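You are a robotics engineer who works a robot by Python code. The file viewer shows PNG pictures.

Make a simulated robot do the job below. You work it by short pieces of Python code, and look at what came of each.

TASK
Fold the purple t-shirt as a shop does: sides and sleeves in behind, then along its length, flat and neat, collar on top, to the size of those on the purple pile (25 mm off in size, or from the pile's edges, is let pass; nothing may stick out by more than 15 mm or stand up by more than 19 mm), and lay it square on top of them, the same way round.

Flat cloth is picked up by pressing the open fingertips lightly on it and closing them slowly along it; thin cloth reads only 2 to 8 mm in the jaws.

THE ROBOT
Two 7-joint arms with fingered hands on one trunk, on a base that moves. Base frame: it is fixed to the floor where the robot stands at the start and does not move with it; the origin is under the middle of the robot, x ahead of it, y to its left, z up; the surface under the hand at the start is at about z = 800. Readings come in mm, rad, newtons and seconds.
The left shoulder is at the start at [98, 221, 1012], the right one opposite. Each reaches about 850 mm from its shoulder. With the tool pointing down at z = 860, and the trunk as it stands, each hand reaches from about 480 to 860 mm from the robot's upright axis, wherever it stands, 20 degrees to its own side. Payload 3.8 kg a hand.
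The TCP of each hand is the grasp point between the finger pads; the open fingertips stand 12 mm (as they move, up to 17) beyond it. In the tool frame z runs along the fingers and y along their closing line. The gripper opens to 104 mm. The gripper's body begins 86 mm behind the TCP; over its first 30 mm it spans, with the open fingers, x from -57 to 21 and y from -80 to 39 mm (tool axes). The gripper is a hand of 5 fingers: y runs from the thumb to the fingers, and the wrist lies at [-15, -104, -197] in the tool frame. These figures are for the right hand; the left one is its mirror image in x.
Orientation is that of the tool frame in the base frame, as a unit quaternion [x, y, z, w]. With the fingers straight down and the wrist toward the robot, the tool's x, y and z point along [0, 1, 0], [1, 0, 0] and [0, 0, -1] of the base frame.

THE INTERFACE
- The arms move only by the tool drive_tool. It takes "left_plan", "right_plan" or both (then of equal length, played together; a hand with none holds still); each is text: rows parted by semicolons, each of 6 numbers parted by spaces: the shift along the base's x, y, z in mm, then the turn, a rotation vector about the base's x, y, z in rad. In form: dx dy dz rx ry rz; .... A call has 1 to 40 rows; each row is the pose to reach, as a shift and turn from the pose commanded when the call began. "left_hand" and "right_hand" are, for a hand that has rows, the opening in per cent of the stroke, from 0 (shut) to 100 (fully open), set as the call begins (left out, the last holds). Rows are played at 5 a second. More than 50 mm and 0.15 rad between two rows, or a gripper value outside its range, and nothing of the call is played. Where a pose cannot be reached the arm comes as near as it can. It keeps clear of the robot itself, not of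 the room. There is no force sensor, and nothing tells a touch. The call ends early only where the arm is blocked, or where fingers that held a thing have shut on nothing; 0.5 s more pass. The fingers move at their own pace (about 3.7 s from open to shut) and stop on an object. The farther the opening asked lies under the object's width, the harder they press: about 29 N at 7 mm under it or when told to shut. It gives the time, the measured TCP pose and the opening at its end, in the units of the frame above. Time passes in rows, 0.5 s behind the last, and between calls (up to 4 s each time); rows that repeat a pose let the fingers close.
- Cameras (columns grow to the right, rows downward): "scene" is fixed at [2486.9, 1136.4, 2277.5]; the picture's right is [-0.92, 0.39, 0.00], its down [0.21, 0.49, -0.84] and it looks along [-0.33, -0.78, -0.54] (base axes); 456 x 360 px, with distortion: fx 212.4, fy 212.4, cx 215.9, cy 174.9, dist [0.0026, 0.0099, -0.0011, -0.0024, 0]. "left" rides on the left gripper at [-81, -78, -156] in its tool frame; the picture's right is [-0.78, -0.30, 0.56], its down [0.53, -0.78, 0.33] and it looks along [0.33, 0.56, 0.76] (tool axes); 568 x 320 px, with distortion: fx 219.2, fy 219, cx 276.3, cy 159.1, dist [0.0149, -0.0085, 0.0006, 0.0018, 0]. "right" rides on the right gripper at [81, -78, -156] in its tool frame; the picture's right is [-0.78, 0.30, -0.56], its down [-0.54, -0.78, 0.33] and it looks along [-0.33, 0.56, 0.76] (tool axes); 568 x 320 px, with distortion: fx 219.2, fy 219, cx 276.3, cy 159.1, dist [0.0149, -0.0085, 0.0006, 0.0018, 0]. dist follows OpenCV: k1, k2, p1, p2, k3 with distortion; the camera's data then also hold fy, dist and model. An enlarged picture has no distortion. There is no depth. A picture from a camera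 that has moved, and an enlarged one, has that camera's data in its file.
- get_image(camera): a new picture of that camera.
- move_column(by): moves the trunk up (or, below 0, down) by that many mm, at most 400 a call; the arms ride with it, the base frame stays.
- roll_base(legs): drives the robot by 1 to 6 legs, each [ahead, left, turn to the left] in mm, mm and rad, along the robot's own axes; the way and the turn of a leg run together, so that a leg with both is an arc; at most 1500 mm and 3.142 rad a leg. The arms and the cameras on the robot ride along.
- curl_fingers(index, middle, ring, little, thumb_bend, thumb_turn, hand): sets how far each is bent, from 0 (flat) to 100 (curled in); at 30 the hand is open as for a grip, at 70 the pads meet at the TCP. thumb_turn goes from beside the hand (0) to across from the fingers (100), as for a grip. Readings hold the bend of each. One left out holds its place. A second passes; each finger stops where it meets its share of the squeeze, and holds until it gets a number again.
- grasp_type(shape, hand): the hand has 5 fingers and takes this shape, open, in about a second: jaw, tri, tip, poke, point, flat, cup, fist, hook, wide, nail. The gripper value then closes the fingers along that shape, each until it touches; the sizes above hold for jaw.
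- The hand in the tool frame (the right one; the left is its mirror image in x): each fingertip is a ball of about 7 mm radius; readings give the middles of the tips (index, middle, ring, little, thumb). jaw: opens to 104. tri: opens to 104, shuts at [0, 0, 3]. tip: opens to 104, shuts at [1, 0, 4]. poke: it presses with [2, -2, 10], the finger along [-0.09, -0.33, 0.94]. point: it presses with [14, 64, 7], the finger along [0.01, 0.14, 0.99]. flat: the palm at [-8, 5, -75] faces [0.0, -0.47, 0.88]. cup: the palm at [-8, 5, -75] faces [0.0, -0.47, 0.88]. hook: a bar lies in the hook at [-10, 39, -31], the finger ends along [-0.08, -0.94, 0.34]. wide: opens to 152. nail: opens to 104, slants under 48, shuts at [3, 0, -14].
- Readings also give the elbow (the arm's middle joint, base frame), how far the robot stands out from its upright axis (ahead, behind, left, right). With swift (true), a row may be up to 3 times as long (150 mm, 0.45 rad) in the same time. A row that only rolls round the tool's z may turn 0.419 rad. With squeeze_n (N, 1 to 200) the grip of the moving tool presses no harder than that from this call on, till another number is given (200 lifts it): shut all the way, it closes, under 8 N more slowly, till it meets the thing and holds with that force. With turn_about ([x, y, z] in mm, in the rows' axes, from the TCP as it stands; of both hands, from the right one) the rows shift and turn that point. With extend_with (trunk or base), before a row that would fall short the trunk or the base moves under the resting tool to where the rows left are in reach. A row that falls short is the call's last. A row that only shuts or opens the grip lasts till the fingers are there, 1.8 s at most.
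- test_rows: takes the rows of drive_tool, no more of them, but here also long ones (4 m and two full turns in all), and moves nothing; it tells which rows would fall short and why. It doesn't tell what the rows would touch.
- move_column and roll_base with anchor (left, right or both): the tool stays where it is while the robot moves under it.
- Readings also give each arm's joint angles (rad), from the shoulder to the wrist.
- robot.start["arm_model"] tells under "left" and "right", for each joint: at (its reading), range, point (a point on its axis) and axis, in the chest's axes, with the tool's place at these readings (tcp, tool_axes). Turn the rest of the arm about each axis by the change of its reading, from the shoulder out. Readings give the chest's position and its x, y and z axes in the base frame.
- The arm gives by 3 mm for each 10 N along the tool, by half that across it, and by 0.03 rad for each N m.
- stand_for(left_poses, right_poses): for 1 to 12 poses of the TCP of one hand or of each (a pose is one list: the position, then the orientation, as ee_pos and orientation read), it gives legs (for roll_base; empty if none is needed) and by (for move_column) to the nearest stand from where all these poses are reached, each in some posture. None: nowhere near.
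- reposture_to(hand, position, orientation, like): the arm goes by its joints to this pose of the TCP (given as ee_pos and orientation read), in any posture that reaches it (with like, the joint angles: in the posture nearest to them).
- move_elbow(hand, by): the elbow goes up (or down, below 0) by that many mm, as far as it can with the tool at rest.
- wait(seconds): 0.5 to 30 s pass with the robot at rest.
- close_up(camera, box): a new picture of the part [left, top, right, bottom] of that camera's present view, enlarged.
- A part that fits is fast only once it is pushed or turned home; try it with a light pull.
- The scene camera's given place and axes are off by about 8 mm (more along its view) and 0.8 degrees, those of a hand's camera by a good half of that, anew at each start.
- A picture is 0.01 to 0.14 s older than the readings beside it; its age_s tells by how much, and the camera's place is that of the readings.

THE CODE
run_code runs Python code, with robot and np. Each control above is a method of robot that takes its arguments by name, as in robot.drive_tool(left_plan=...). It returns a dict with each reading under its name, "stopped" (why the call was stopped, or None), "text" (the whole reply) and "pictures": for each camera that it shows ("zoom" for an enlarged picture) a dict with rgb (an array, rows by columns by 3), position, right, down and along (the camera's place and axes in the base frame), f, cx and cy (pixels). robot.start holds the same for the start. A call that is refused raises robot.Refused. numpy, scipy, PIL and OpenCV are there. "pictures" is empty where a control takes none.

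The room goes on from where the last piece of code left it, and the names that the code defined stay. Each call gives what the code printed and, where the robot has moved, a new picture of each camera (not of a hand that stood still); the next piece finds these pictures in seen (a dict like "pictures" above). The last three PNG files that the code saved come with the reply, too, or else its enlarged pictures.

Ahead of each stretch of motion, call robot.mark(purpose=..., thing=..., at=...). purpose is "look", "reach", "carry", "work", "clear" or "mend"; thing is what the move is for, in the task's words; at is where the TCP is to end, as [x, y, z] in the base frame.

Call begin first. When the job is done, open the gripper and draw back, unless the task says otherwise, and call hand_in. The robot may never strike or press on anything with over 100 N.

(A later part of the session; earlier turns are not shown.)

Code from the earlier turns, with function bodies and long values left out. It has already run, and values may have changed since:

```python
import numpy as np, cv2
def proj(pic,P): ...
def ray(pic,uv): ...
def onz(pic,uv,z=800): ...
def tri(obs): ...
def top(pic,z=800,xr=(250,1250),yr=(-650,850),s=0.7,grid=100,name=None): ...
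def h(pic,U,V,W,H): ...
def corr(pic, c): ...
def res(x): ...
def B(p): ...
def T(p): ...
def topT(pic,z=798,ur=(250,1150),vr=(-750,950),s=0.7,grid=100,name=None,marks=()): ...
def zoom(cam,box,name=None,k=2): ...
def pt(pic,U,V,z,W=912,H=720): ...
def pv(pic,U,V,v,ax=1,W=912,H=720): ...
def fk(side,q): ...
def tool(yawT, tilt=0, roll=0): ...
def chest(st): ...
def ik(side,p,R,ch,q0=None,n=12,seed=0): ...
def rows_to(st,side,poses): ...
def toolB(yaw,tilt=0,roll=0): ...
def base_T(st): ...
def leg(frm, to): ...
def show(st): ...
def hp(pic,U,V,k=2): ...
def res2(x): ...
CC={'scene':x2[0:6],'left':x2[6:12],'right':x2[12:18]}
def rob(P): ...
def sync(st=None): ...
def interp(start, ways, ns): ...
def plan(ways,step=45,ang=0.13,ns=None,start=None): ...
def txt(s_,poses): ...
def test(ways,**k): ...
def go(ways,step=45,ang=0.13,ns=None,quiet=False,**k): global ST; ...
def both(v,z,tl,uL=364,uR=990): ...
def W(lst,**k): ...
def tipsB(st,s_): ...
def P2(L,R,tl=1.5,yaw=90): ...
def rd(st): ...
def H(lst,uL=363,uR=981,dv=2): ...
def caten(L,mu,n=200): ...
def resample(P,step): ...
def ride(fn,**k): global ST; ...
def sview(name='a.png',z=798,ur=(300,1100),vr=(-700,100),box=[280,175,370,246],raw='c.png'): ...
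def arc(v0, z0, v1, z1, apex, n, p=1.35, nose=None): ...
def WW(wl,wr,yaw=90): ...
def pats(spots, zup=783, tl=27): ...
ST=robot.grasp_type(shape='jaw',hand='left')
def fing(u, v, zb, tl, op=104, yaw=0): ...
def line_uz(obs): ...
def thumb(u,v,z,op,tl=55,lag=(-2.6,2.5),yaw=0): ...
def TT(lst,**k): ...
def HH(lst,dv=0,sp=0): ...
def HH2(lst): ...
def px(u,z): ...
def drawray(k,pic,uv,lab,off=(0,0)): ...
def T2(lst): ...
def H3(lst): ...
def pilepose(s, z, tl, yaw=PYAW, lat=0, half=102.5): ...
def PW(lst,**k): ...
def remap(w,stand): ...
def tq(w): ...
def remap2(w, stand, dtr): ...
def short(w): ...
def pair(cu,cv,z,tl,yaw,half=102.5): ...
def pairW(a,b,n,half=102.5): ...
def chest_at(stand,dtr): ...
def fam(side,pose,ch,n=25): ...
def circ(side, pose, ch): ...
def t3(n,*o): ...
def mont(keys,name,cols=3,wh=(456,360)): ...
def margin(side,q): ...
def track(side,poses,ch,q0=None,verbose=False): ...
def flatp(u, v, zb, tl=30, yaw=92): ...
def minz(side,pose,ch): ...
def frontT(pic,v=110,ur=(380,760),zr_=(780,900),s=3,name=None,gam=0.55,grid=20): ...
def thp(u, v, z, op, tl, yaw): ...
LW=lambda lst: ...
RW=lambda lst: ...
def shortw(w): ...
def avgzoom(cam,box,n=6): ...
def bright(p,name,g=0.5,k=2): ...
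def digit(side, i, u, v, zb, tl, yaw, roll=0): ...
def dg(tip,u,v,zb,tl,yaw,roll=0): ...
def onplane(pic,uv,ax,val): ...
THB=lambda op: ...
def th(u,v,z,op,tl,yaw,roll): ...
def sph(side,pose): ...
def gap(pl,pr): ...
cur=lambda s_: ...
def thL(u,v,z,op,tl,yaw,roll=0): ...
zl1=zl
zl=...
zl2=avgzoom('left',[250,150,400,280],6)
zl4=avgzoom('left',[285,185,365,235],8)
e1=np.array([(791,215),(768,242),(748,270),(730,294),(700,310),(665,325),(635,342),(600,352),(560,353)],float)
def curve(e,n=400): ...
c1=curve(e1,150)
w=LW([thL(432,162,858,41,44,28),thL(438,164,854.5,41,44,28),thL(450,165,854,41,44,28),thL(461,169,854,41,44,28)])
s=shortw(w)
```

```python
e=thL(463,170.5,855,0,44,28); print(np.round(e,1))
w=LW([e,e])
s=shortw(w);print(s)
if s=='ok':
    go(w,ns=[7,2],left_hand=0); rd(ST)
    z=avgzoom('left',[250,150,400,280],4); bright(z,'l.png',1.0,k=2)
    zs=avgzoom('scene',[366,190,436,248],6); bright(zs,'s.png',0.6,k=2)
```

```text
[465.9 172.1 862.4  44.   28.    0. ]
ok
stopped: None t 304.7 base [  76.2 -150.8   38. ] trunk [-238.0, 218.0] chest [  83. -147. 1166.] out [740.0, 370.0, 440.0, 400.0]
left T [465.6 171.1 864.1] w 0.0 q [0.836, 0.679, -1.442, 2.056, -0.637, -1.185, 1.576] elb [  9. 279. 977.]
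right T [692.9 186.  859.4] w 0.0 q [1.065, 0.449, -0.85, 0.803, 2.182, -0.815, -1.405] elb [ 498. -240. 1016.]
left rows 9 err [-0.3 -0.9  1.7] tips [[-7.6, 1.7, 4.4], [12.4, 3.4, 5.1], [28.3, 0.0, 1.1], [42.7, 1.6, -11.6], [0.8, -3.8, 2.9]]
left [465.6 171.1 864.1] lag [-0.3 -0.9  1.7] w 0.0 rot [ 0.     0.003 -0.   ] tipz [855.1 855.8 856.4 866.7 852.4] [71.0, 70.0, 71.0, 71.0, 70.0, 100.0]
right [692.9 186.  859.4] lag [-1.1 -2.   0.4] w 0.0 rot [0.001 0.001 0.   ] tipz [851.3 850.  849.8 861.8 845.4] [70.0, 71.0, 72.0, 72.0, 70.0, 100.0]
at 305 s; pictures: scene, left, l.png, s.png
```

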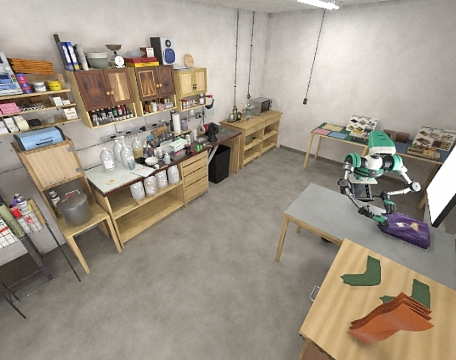

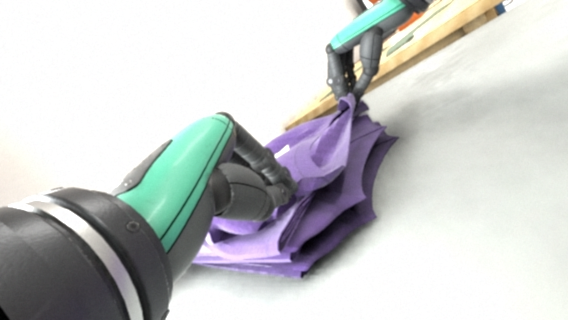

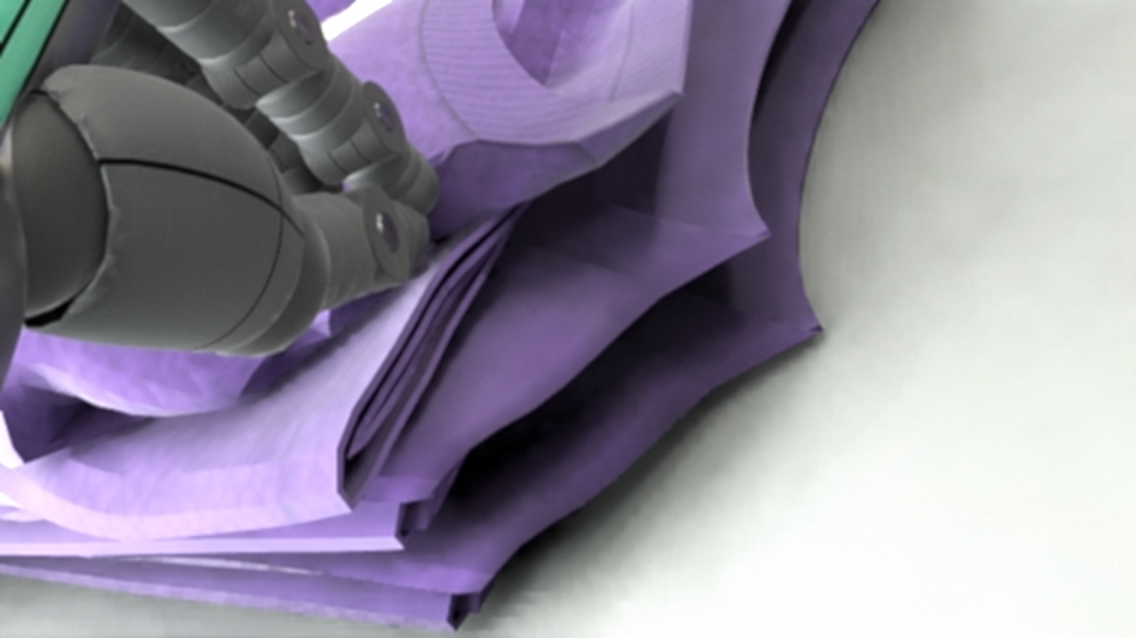

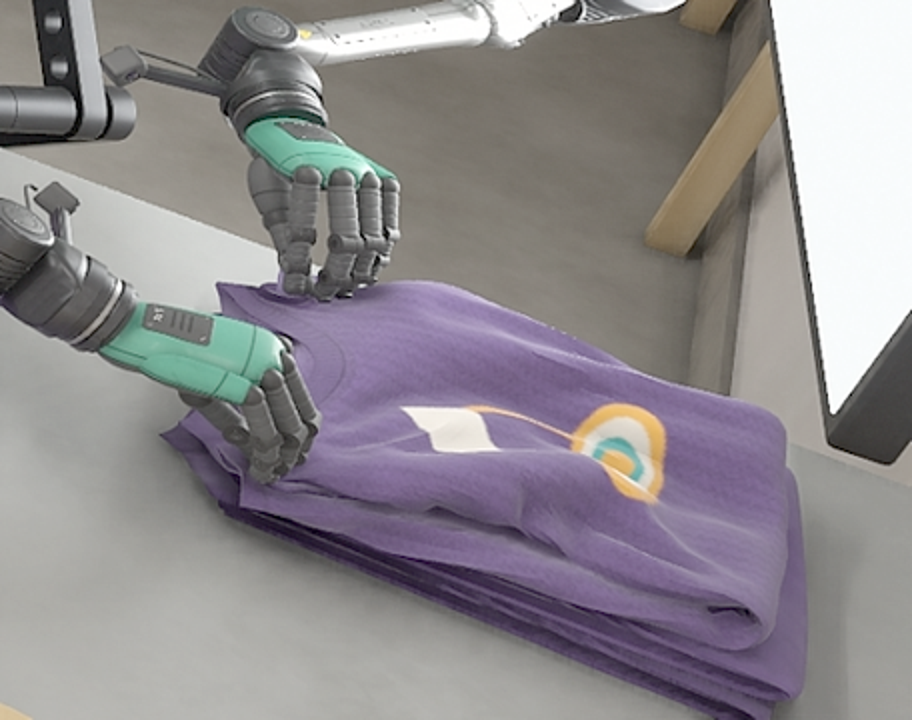

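```python
print(ST['right_fingertips'])
w=LW([(468,171,888,44,30)])
s=shortw(w);print(s)
if s=='ok':
    go(w,ns=[3]); rd(ST)
    z=avgzoom('left',[250,150,400,280],4); bright(z,'l.png',1.0,k=2)
    zs=avgzoom('scene',[366,190,436,248],6); bright(zs,'s.png',0.6,k=2)
```

```text
[[7.2, 3.3, 4.3], [-11.3, 3.5, 4.7], [-27.1, -1.4, 0.3], [-43.0, 2.8, -12.7], [-1.1, -8.2, 2.6]]
ok
stopped: None t 306.0 base [  76.2 -150.8   38. ] trunk [-238.0, 218.0] chest [  83. -147. 1166.] out [740.0, 370.0, 430.0, 400.0]
left T [467.9 169.9 889.2] w 0.0 q [0.869, 0.658, -1.424, 2.101, -0.579, -1.262, 1.52] elb [ 19. 279. 981.]
right T [693.1 186.1 859.4] w 0.0 q [1.066, 0.449, -0.852, 0.803, 2.182, -0.813, -1.403] elb [ 498. -240. 1016.]
left rows 3 err [-0.1 -1.1  1.2] tips [[-5.7, 2.3, 4.3], [13.2, 3.0, 6.0], [27.9, -1.2, 1.2], [42.7, 1.6, -11.6], [2.1, -0.1, 1.1]]
left [467.9 169.9 889.2] lag [-0.1 -1.1  1.2] w 0.0 rot [0.003 0.002 0.001] tipz [880.7 880.  880.6 891.8 881.3] [70.0, 70.0, 72.0, 71.0, 70.0, 100.0]
right [693.1 186.1 859.4] lag [-0.9 -1.9  0.4] w 0.0 rot [0.001 0.001 0.   ] tipz [851.3 850.  849.8 861.8 845.4] [70.0, 71.0, 72.0, 72.0, 70.0, 100.0]
at 306 s; pictures: scene, left, l.png, s.png
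```

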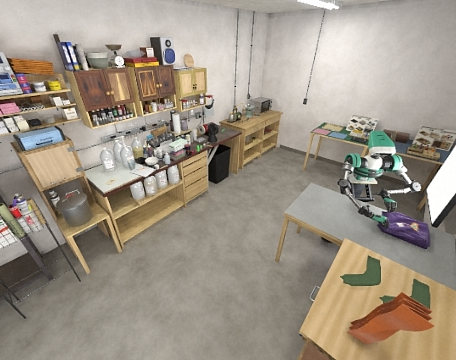

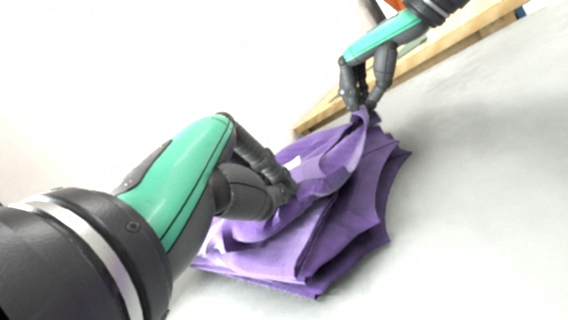

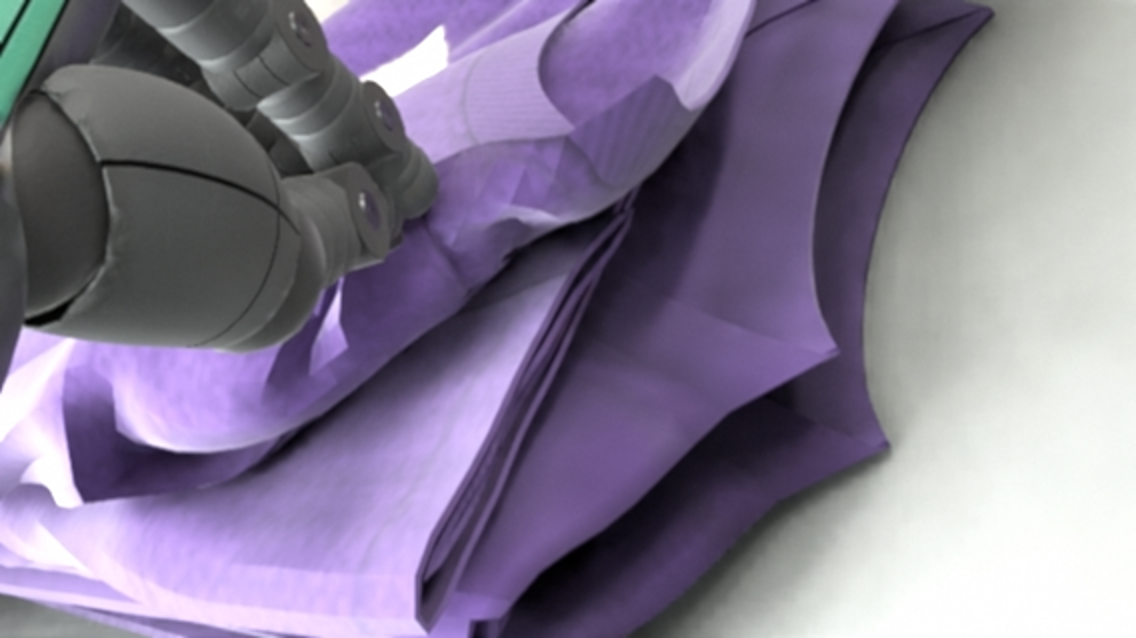

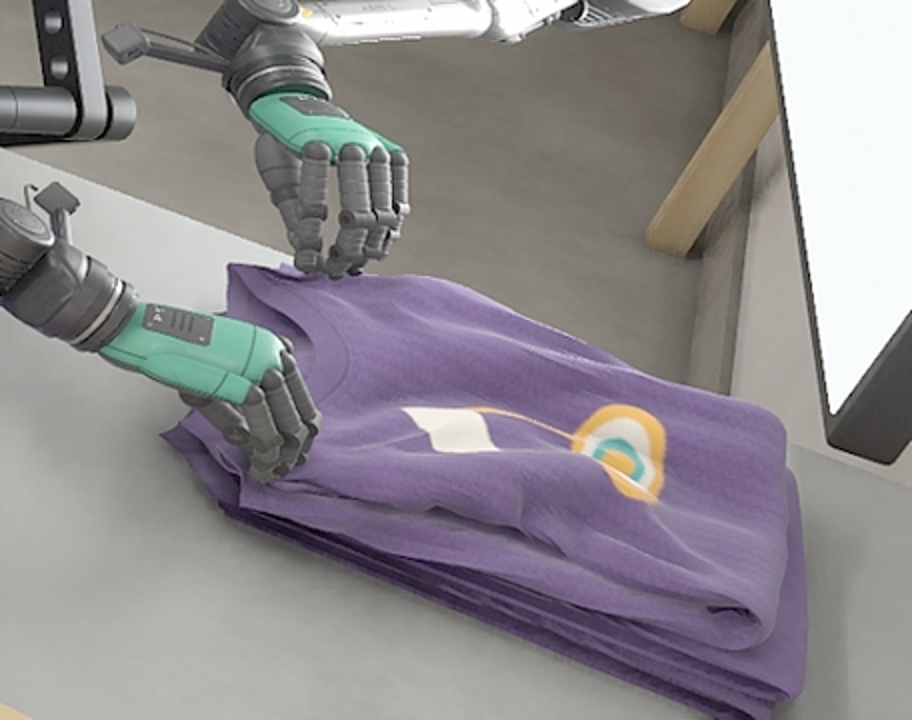

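```python
zs2=avgzoom('scene',[378,203,403,223],8); bright(zs2,'s.png',0.7,k=2)
z=avgzoom('left',[275,160,345,215],6); bright(z,'l.png',0.8,k=2)
pr_=corr(robot.get_image(camera='right')['pictures']['right'],CC['right']); bright(pr_,'r.png',0.7)
```

```text
at 306 s; pictures: s.png, l.png, r.png
```

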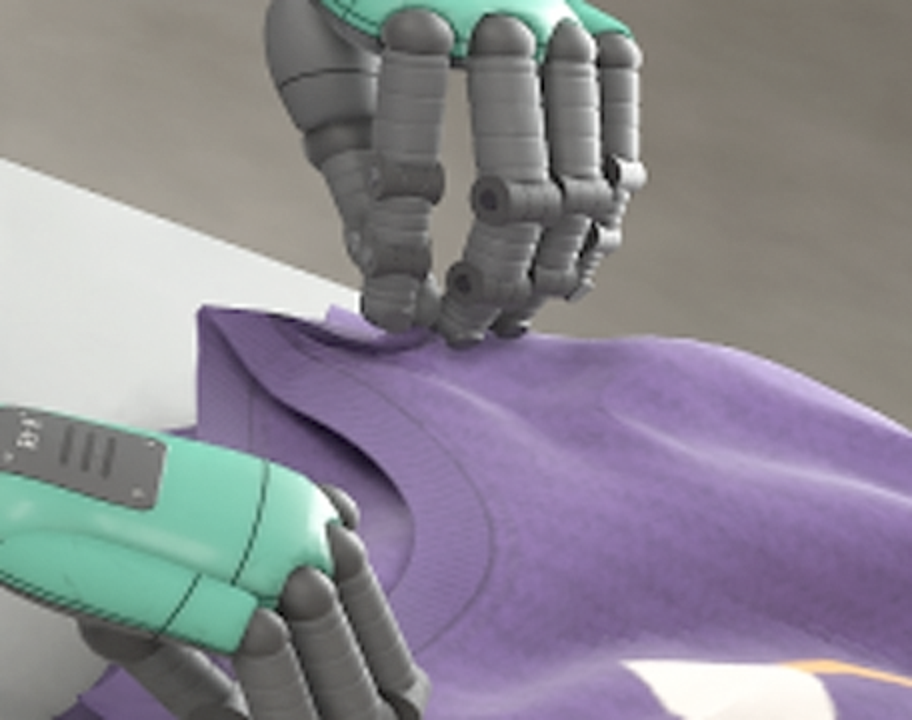

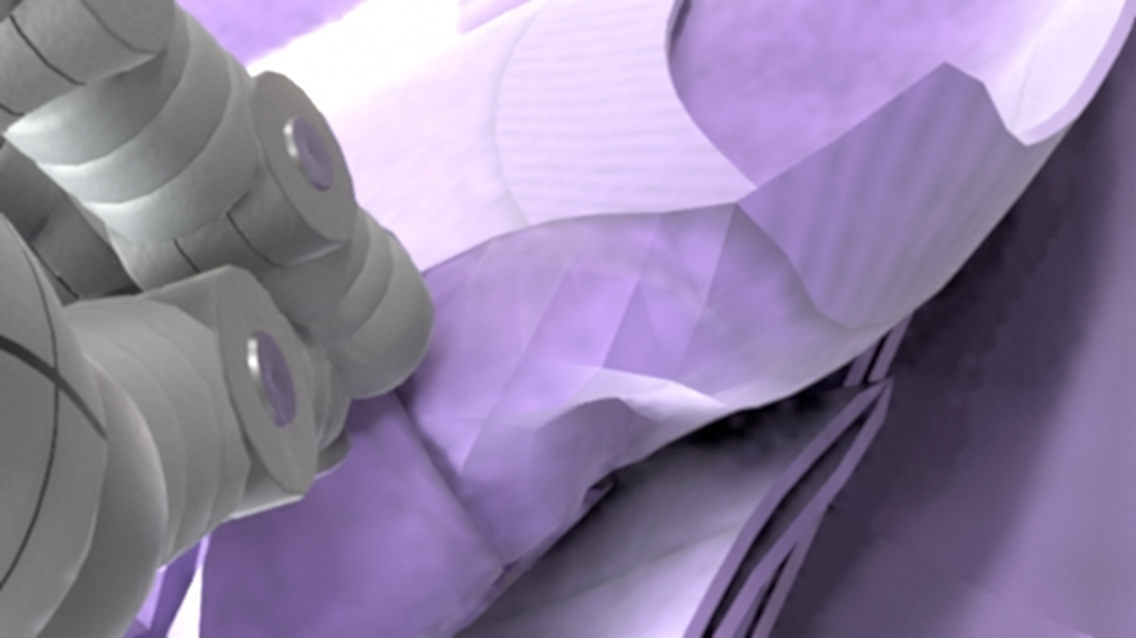

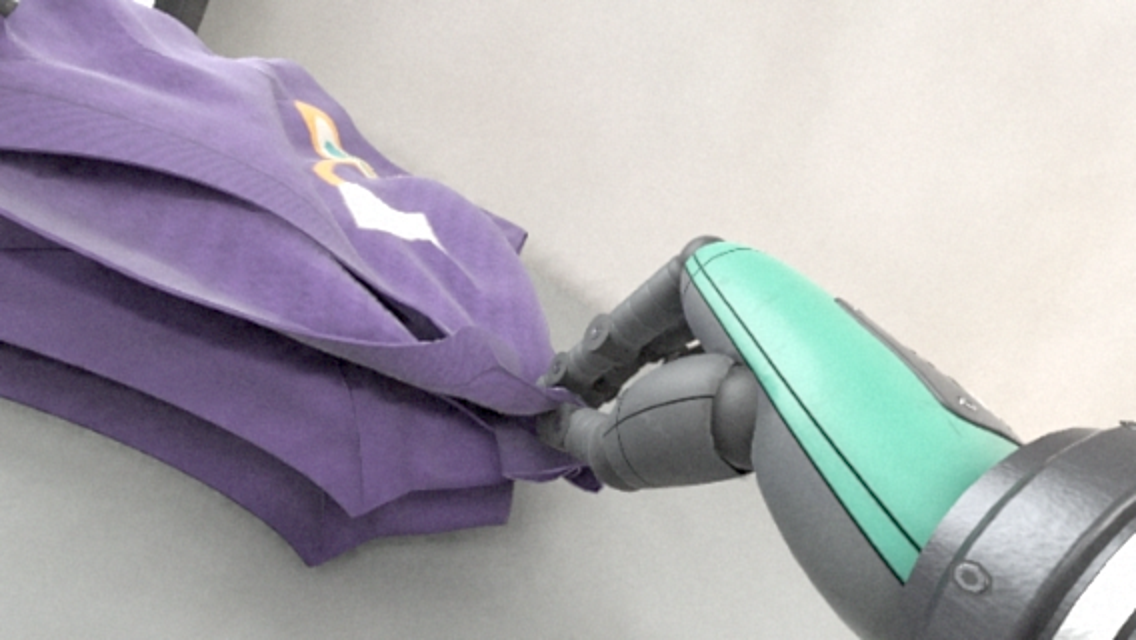

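```python
w=LW([(476,171,925,44,34)])
s=shortw(w);print(s)
if s=='ok':
    go(w,ns=[4]); rd(ST)
    z=avgzoom('left',[230,130,420,300],4); bright(z,'l.png',0.9,k=2)
    zs=avgzoom('scene',[366,190,436,248],6); bright(zs,'s.png',0.6,k=2)
```

```text
ok
stopped: None t 307.4 base [  76.2 -150.8   38. ] trunk [-238.0, 218.0] chest [  83. -147. 1166.] out [740.0, 370.0, 420.0, 400.0]
left T [475.8 170.4 926.4] w 0.0 q [0.897, 0.588, -1.36, 2.128, -0.508, -1.386, 1.422] elb [ 40. 274. 980.]
right T [693.1 186.2 859.4] w 0.0 q [1.066, 0.449, -0.852, 0.803, 2.182, -0.813, -1.403] elb [ 498. -240. 1016.]
left rows 4 err [-0.2 -0.6  1.4] tips [[-5.7, 2.3, 4.3], [13.2, 3.0, 6.0], [27.9, -1.2, 1.2], [42.7, 1.6, -11.6], [2.1, -0.1, 1.1]]
left [475.8 170.4 926.4] lag [-0.2 -0.6  1.4] w 0.0 rot [0.002 0.006 0.005] tipz [917.9 917.2 917.8 929.1 918.5] [70.0, 70.0, 72.0, 71.0, 70.0, 100.0]
right [693.1 186.2 859.4] lag [-0.9 -1.8  0.4] w 0.0 rot [0.001 0.001 0.   ] tipz [851.3 850.  849.8 861.8 845.4] [70.0, 71.0, 72.0, 72.0, 70.0, 100.0]
at 307 s; pictures: scene, left, l.png, s.png
```

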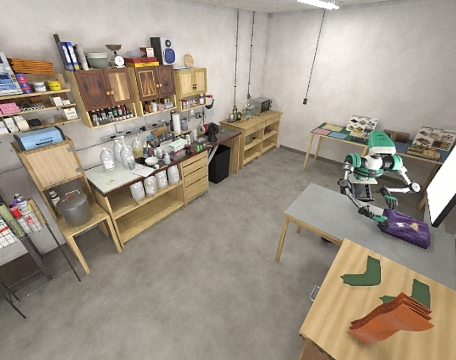

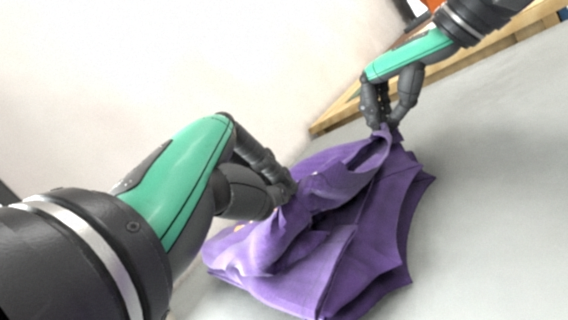

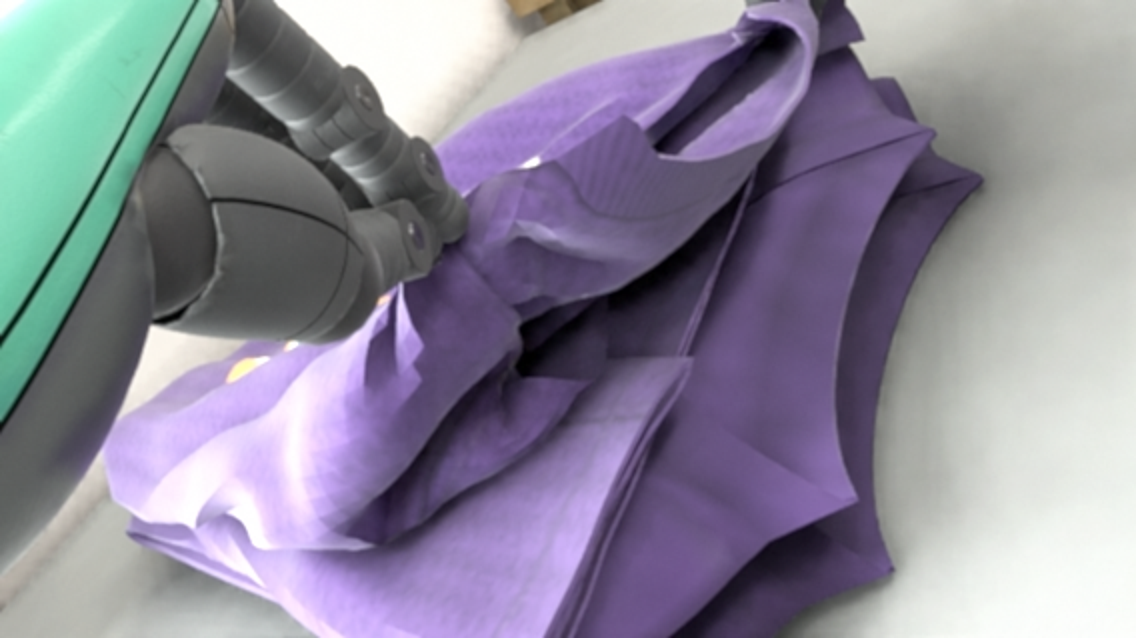

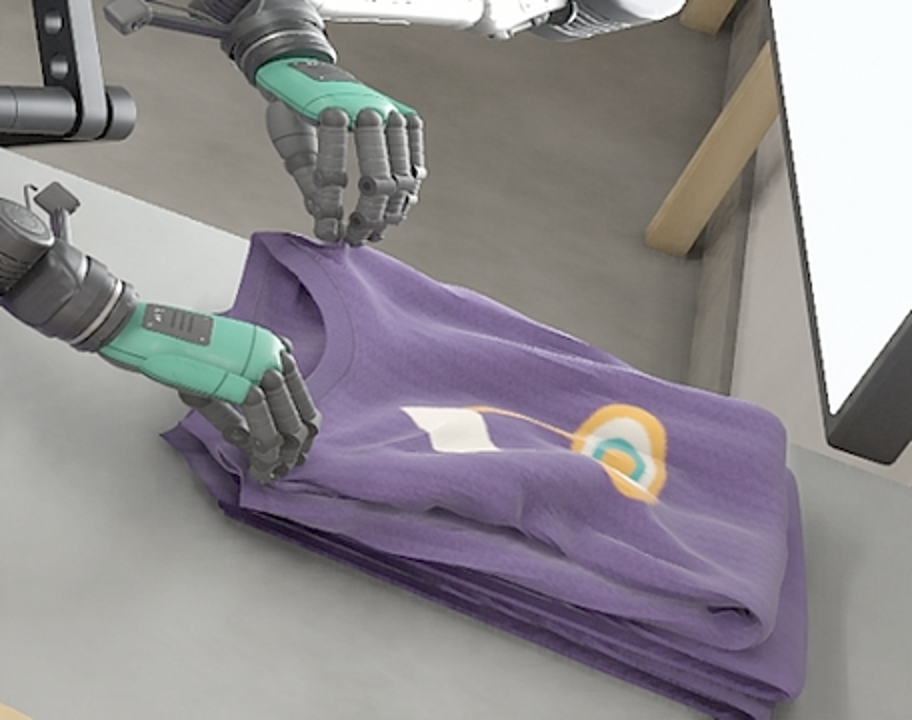

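```python
zA=z
for n,a,zz_ in [('seam',(520,375),858),('sleeve pt',(590,380),853),('bulge low',(365,545),852),('bulge2',(255,545),858),('flapedge',(692,360),850),('flapedge2',(608,357),850),('knee',(520,320),880),('ctip',(628,118),925),('ctip',(628,118),910),('nose',(110,490),855)]:
    print(n,onplane(zA,hp(0,*a),2,zz_).round(0))
t3('ctip',(zA,(628,118)),(zs,(252,233)))
t3('pinch',(zA,(440,255)),(zs,(345,243)))
z=avgzoom('left',[250,190,370,300],6); bright(z,'l.png',0.7,k=2)
pr_=corr(robot.get_image(camera='right')['pictures']['right'],CC['right']); bright(pr_,'r.png',0.6)
```

```text
seam [500. 209. 858.]
sleeve pt [503. 186. 853.]
bulge low [440. 239. 852.]
bulge2 [427. 285. 858.]
flapedge [513. 158. 850.]
flapedge2 [515. 188. 850.]
knee [500. 190. 880.]
ctip [509. 124. 925.]
ctip [541. 151. 910.]
nose [425. 463. 855.]
ctip [517. 127. 920.] [3.8 3.8]
pinch [485. 178. 916.] [0.4 0.4]
at 307 s; pictures: l.png, r.png
```

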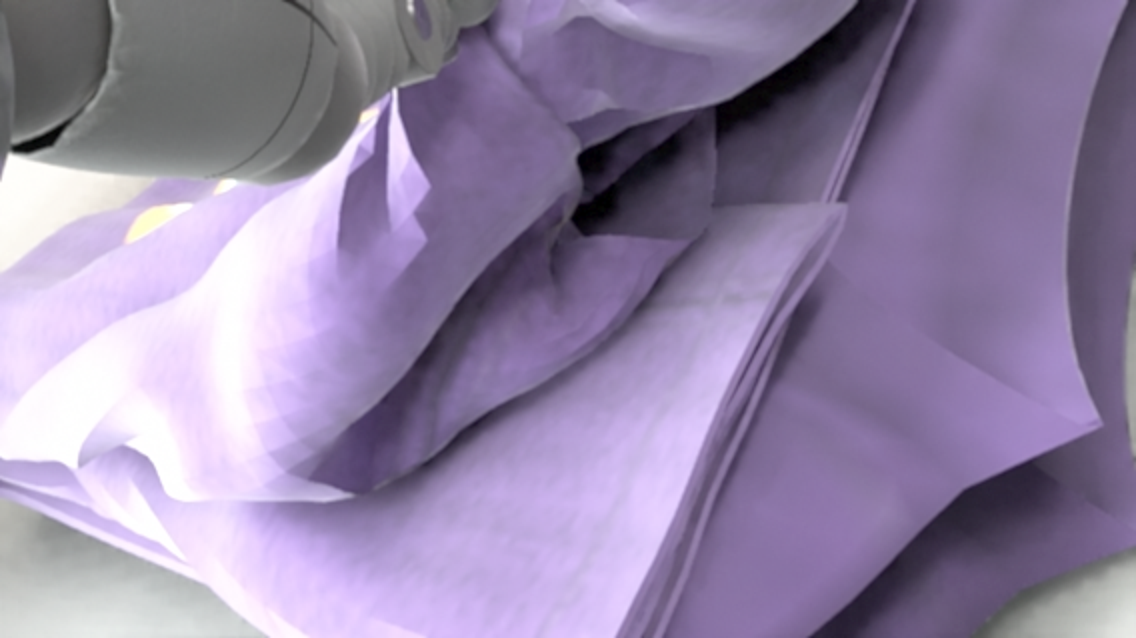

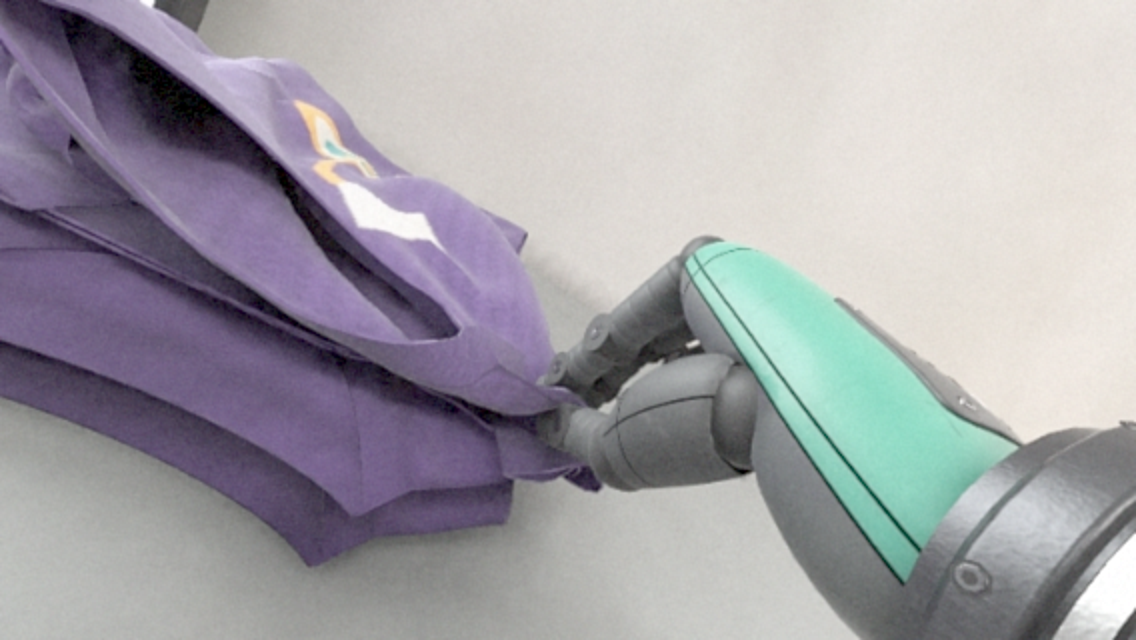

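```python
w=LW([(456,164,908,42,46),(442,157,885,40,56)])
s=shortw(w);print(s)
print(shortw(LW([(436,150,868,38,62)])))
if s=='ok':
    go(w,ns=[3,3]); rd(ST)
    z=avgzoom('left',[230,130,420,300],4); bright(z,'l.png',0.9,k=2)
    zs=avgzoom('scene',[366,190,436,248],6); bright(zs,'s.png',0.6,k=2)
    pr_=corr(robot.get_image(camera='right')['pictures']['right'],CC['right']); bright(pr_,'r.png',0.6)
```

```text
ok
ok
stopped: None t 309.1 base [  76.2 -150.8   38. ] trunk [-238.0, 218.0] chest [  83. -147. 1166.] out [740.0, 370.0, 350.0, 400.0]
left T [443.  156.2 887.1] w 0.0 q [0.787, 0.346, -1.381, 1.981, -0.649, -1.822, 1.457] elb [ 77. 218. 941.]
right T [692.5 186.1 859.3] w 0.0 q [1.065, 0.447, -0.852, 0.803, 2.182, -0.815, -1.405] elb [ 498. -240. 1016.]
left rows 6 err [ 1.  -0.8  2.1] tips [[-5.7, 2.3, 4.3], [13.2, 3.0, 6.0], [27.9, -1.2, 1.2], [42.7, 1.6, -11.6], [2.1, -0.1, 1.1]]
left [443.  156.2 887.1] lag [ 1.  -0.8  2.1] w 0.0 rot [-0.     0.003 -0.001] tipz [878.3 877.5 878.5 890.1 879.2] [70.0, 70.0, 72.0, 71.0, 70.0, 100.0]
right [692.5 186.1 859.3] lag [-1.5 -1.9  0.3] w 0.0 rot [0.001 0.001 0.002] tipz [851.2 849.9 849.7 861.7 845.3] [70.0, 71.0, 72.0, 72.0, 70.0, 100.0]
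at 309 s; pictures: scene, left, l.png, s.png, r.png
```

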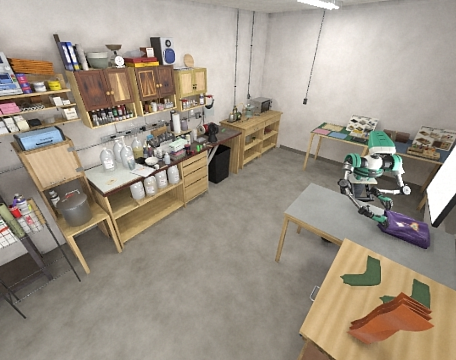

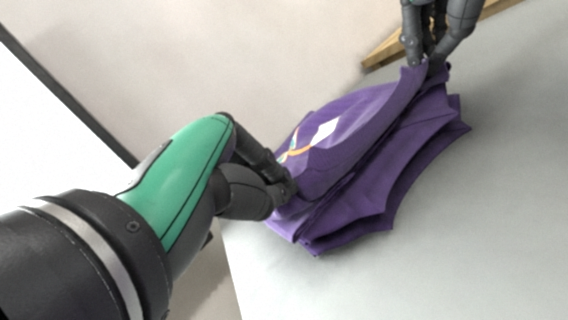

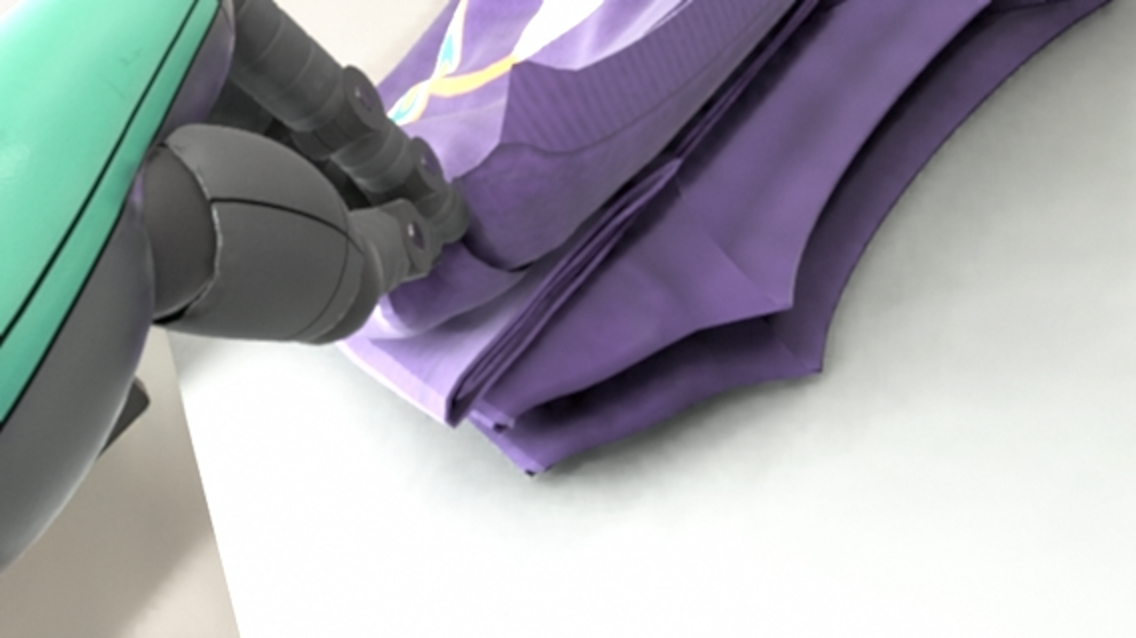

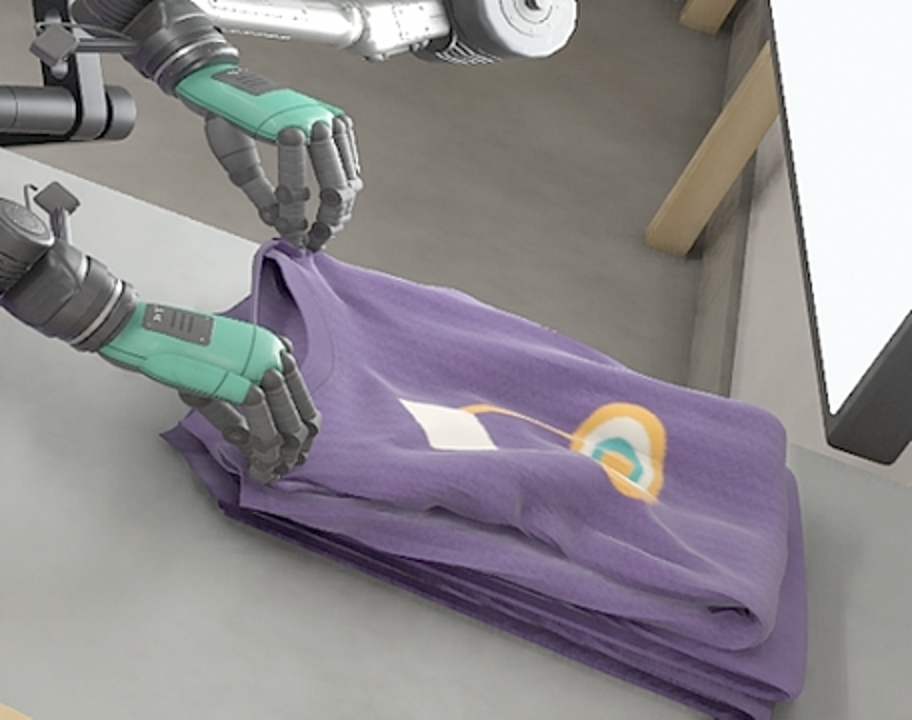

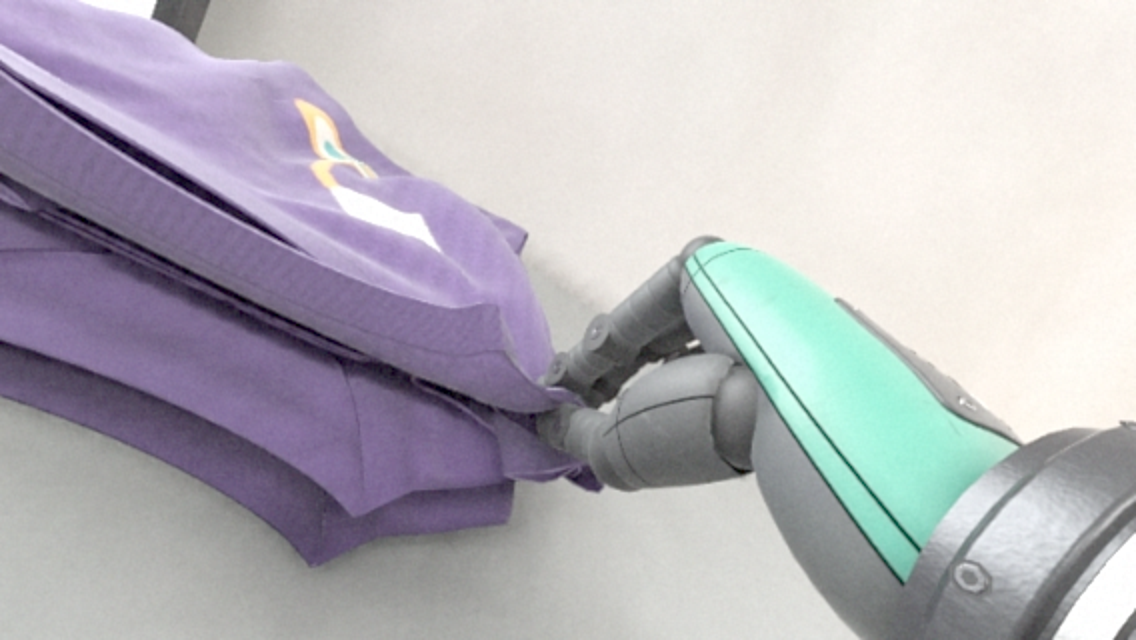

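```python
w=LW([(446,154,874,37,57),(454,152,866,35,58)])
s=shortw(w);print(s)
def views(lb=[230,100,440,290]):
    global z,zs,pr_
    z=avgzoom('left',lb,4); bright(z,'l.png',0.7,k=2)
    zs=avgzoom('scene',[366,190,436,248],6); bright(zs,'s.png',0.6,k=2)
    pr_=corr(robot.get_image(camera='right')['pictures']['right'],CC['right']); bright(pr_,'r.png',0.6)
if s=='ok':
    go(w,ns=[2,2]); rd(ST); views([230,40,480,280])
```

```text
ok
stopped: None t 310.3 base [  76.2 -150.8   38. ] trunk [-238.0, 218.0] chest [  83. -147. 1166.] out [740.0, 370.0, 350.0, 400.0]
left T [454.6 151.1 866.9] w 0.0 q [0.782, 0.281, -1.349, 1.895, -0.578, -1.826, 1.475] elb [ 89. 204. 936.]
right T [693.2 186.  859.3] w 0.0 q [1.066, 0.449, -0.852, 0.805, 2.18, -0.813, -1.403] elb [ 498. -240. 1016.]
left rows 4 err [ 0.6 -0.9  0.9] tips [[-5.8, 3.5, 5.0], [10.9, 4.1, 5.8], [27.9, -1.2, 1.2], [42.7, 1.6, -11.6], [1.1, -0.3, 2.5]]
left [454.6 151.1 866.9] lag [ 0.6 -0.9  0.9] w 0.0 rot [-0.     0.001  0.001] tipz [857.8 857.5 858.2 870.3 857.7] [70.0, 70.0, 72.0, 71.0, 70.0, 100.0]
right [693.2 186.  859.3] lag [-0.8 -2.   0.3] w 0.0 rot [0.001 0.001 0.   ] tipz [851.2 849.9 849.7 861.7 845.3] [70.0, 71.0, 72.0, 72.0, 70.0, 100.0]
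at 310 s; pictures: scene, left, l.png, s.png, r.png
```

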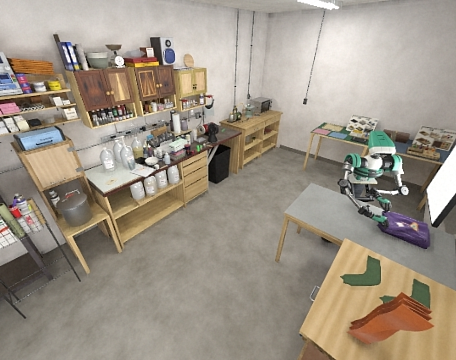

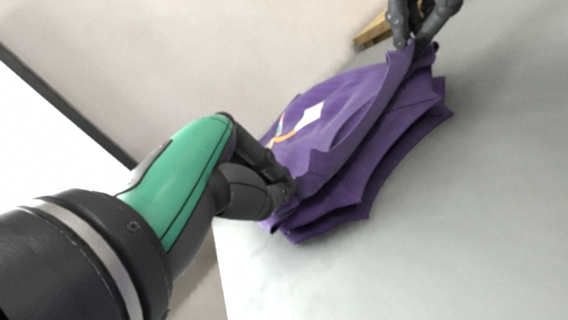

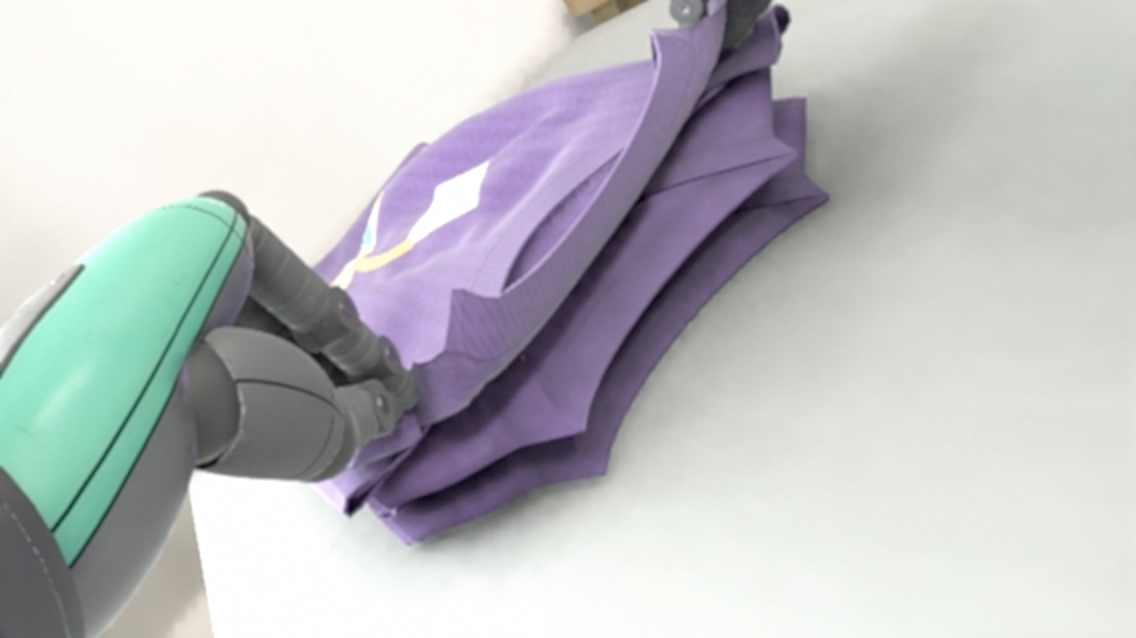

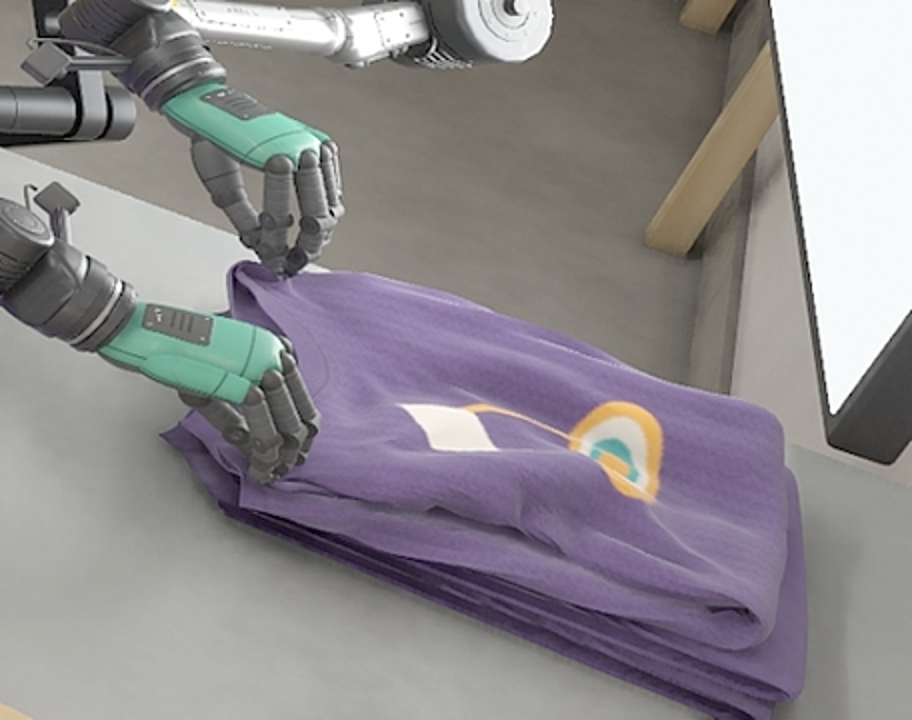

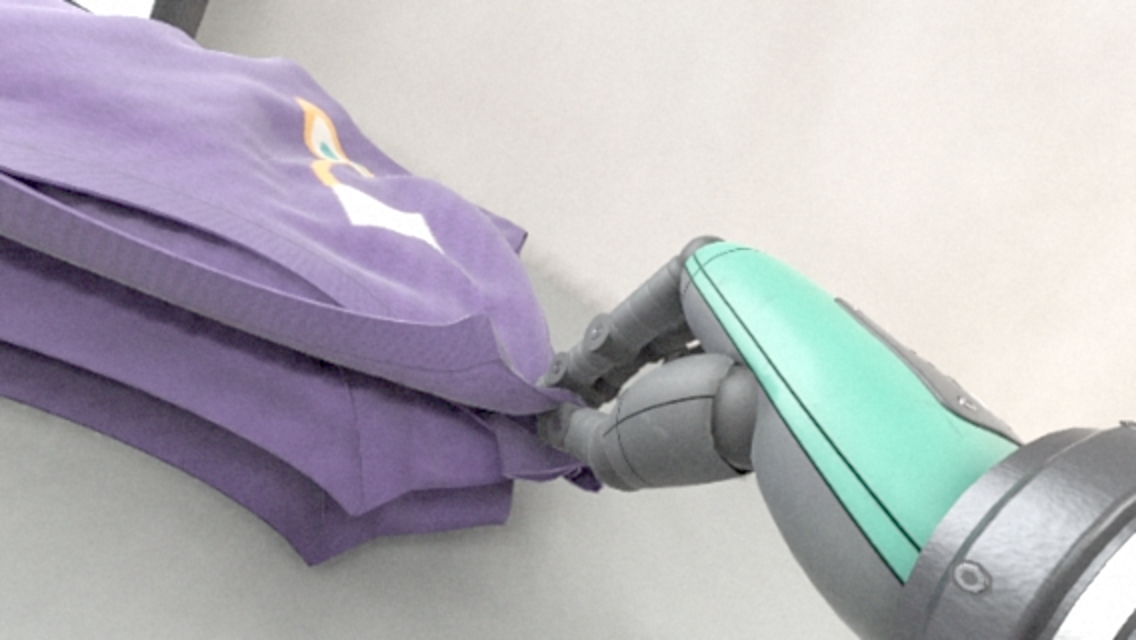

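```python
robot.mark(purpose='clear',thing='purple t-shirt',at=B(np.array([690,150,885.])).tolist())
w={**LW([(457,156,874,35,58),(457,156,876,35,58),(452,148,884,33,58),(455,150,915,28,60)]),**RW([(693,193,866,36,92,4),(693,192,868,36,92,4),(694,160,872,36,92,4),(690,148,905,30,92,2)])}
s=shortw(w);print(s)
if s=='ok':
    go(w,ns=[3,2,3,2],left_hand=26,right_hand=26); rd(ST); views([230,60,480,300])
```

```text
ok
stopped: None t 313.5 base [  76.2 -150.8   38. ] trunk [-238.0, 218.0] chest [  83. -147. 1166.] out [720.0, 370.0, 350.0, 470.0]
left T [455.  148.9 916.6] w 26.8 q [0.834, 0.227, -1.216, 1.97, -0.426, -1.939, 1.337] elb [111. 203. 947.]
right T [689.  146.8 905.8] w 27.6 q [1.112, 0.703, -0.991, 1.175, 2.063, -0.714, -1.063] elb [ 518. -305. 1043.]
left rows 10 err [-0.  -1.1  1.6] tips [[-6.4, 20.1, 3.7], [10.5, 21.0, 3.3], [27.9, 21.4, 1.2], [41.8, 23.5, -12.9], [0.2, -22.3, 3.4]]
right rows 10 err [-1.  -1.2  0.8] tips [[5.7, 20.9, 4.0], [-11.0, 21.4, 4.3], [-27.5, 20.4, 0.1], [-41.8, 22.2, -11.7], [0.4, -21.2, 3.1]]
left [455.  148.9 916.6] lag [-0.  -1.1  1.6] w 26.8 rot [-0.001  0.    -0.005] tipz [915.7 916.5 918.6 932.  896.1] [60.0, 60.0, 60.0, 60.0, 60.0, 100.0]
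right [689.  146.8 905.8] lag [-1.  -1.2  0.8] w 27.6 rot [ 0.001 -0.002 -0.008] tipz [906.  905.5 908.2 918.9 885.5] [59.0, 60.0, 60.0, 60.0, 59.0, 100.0]
at 314 s; pictures: scene, right, left, l.png, s.png, r.png
```

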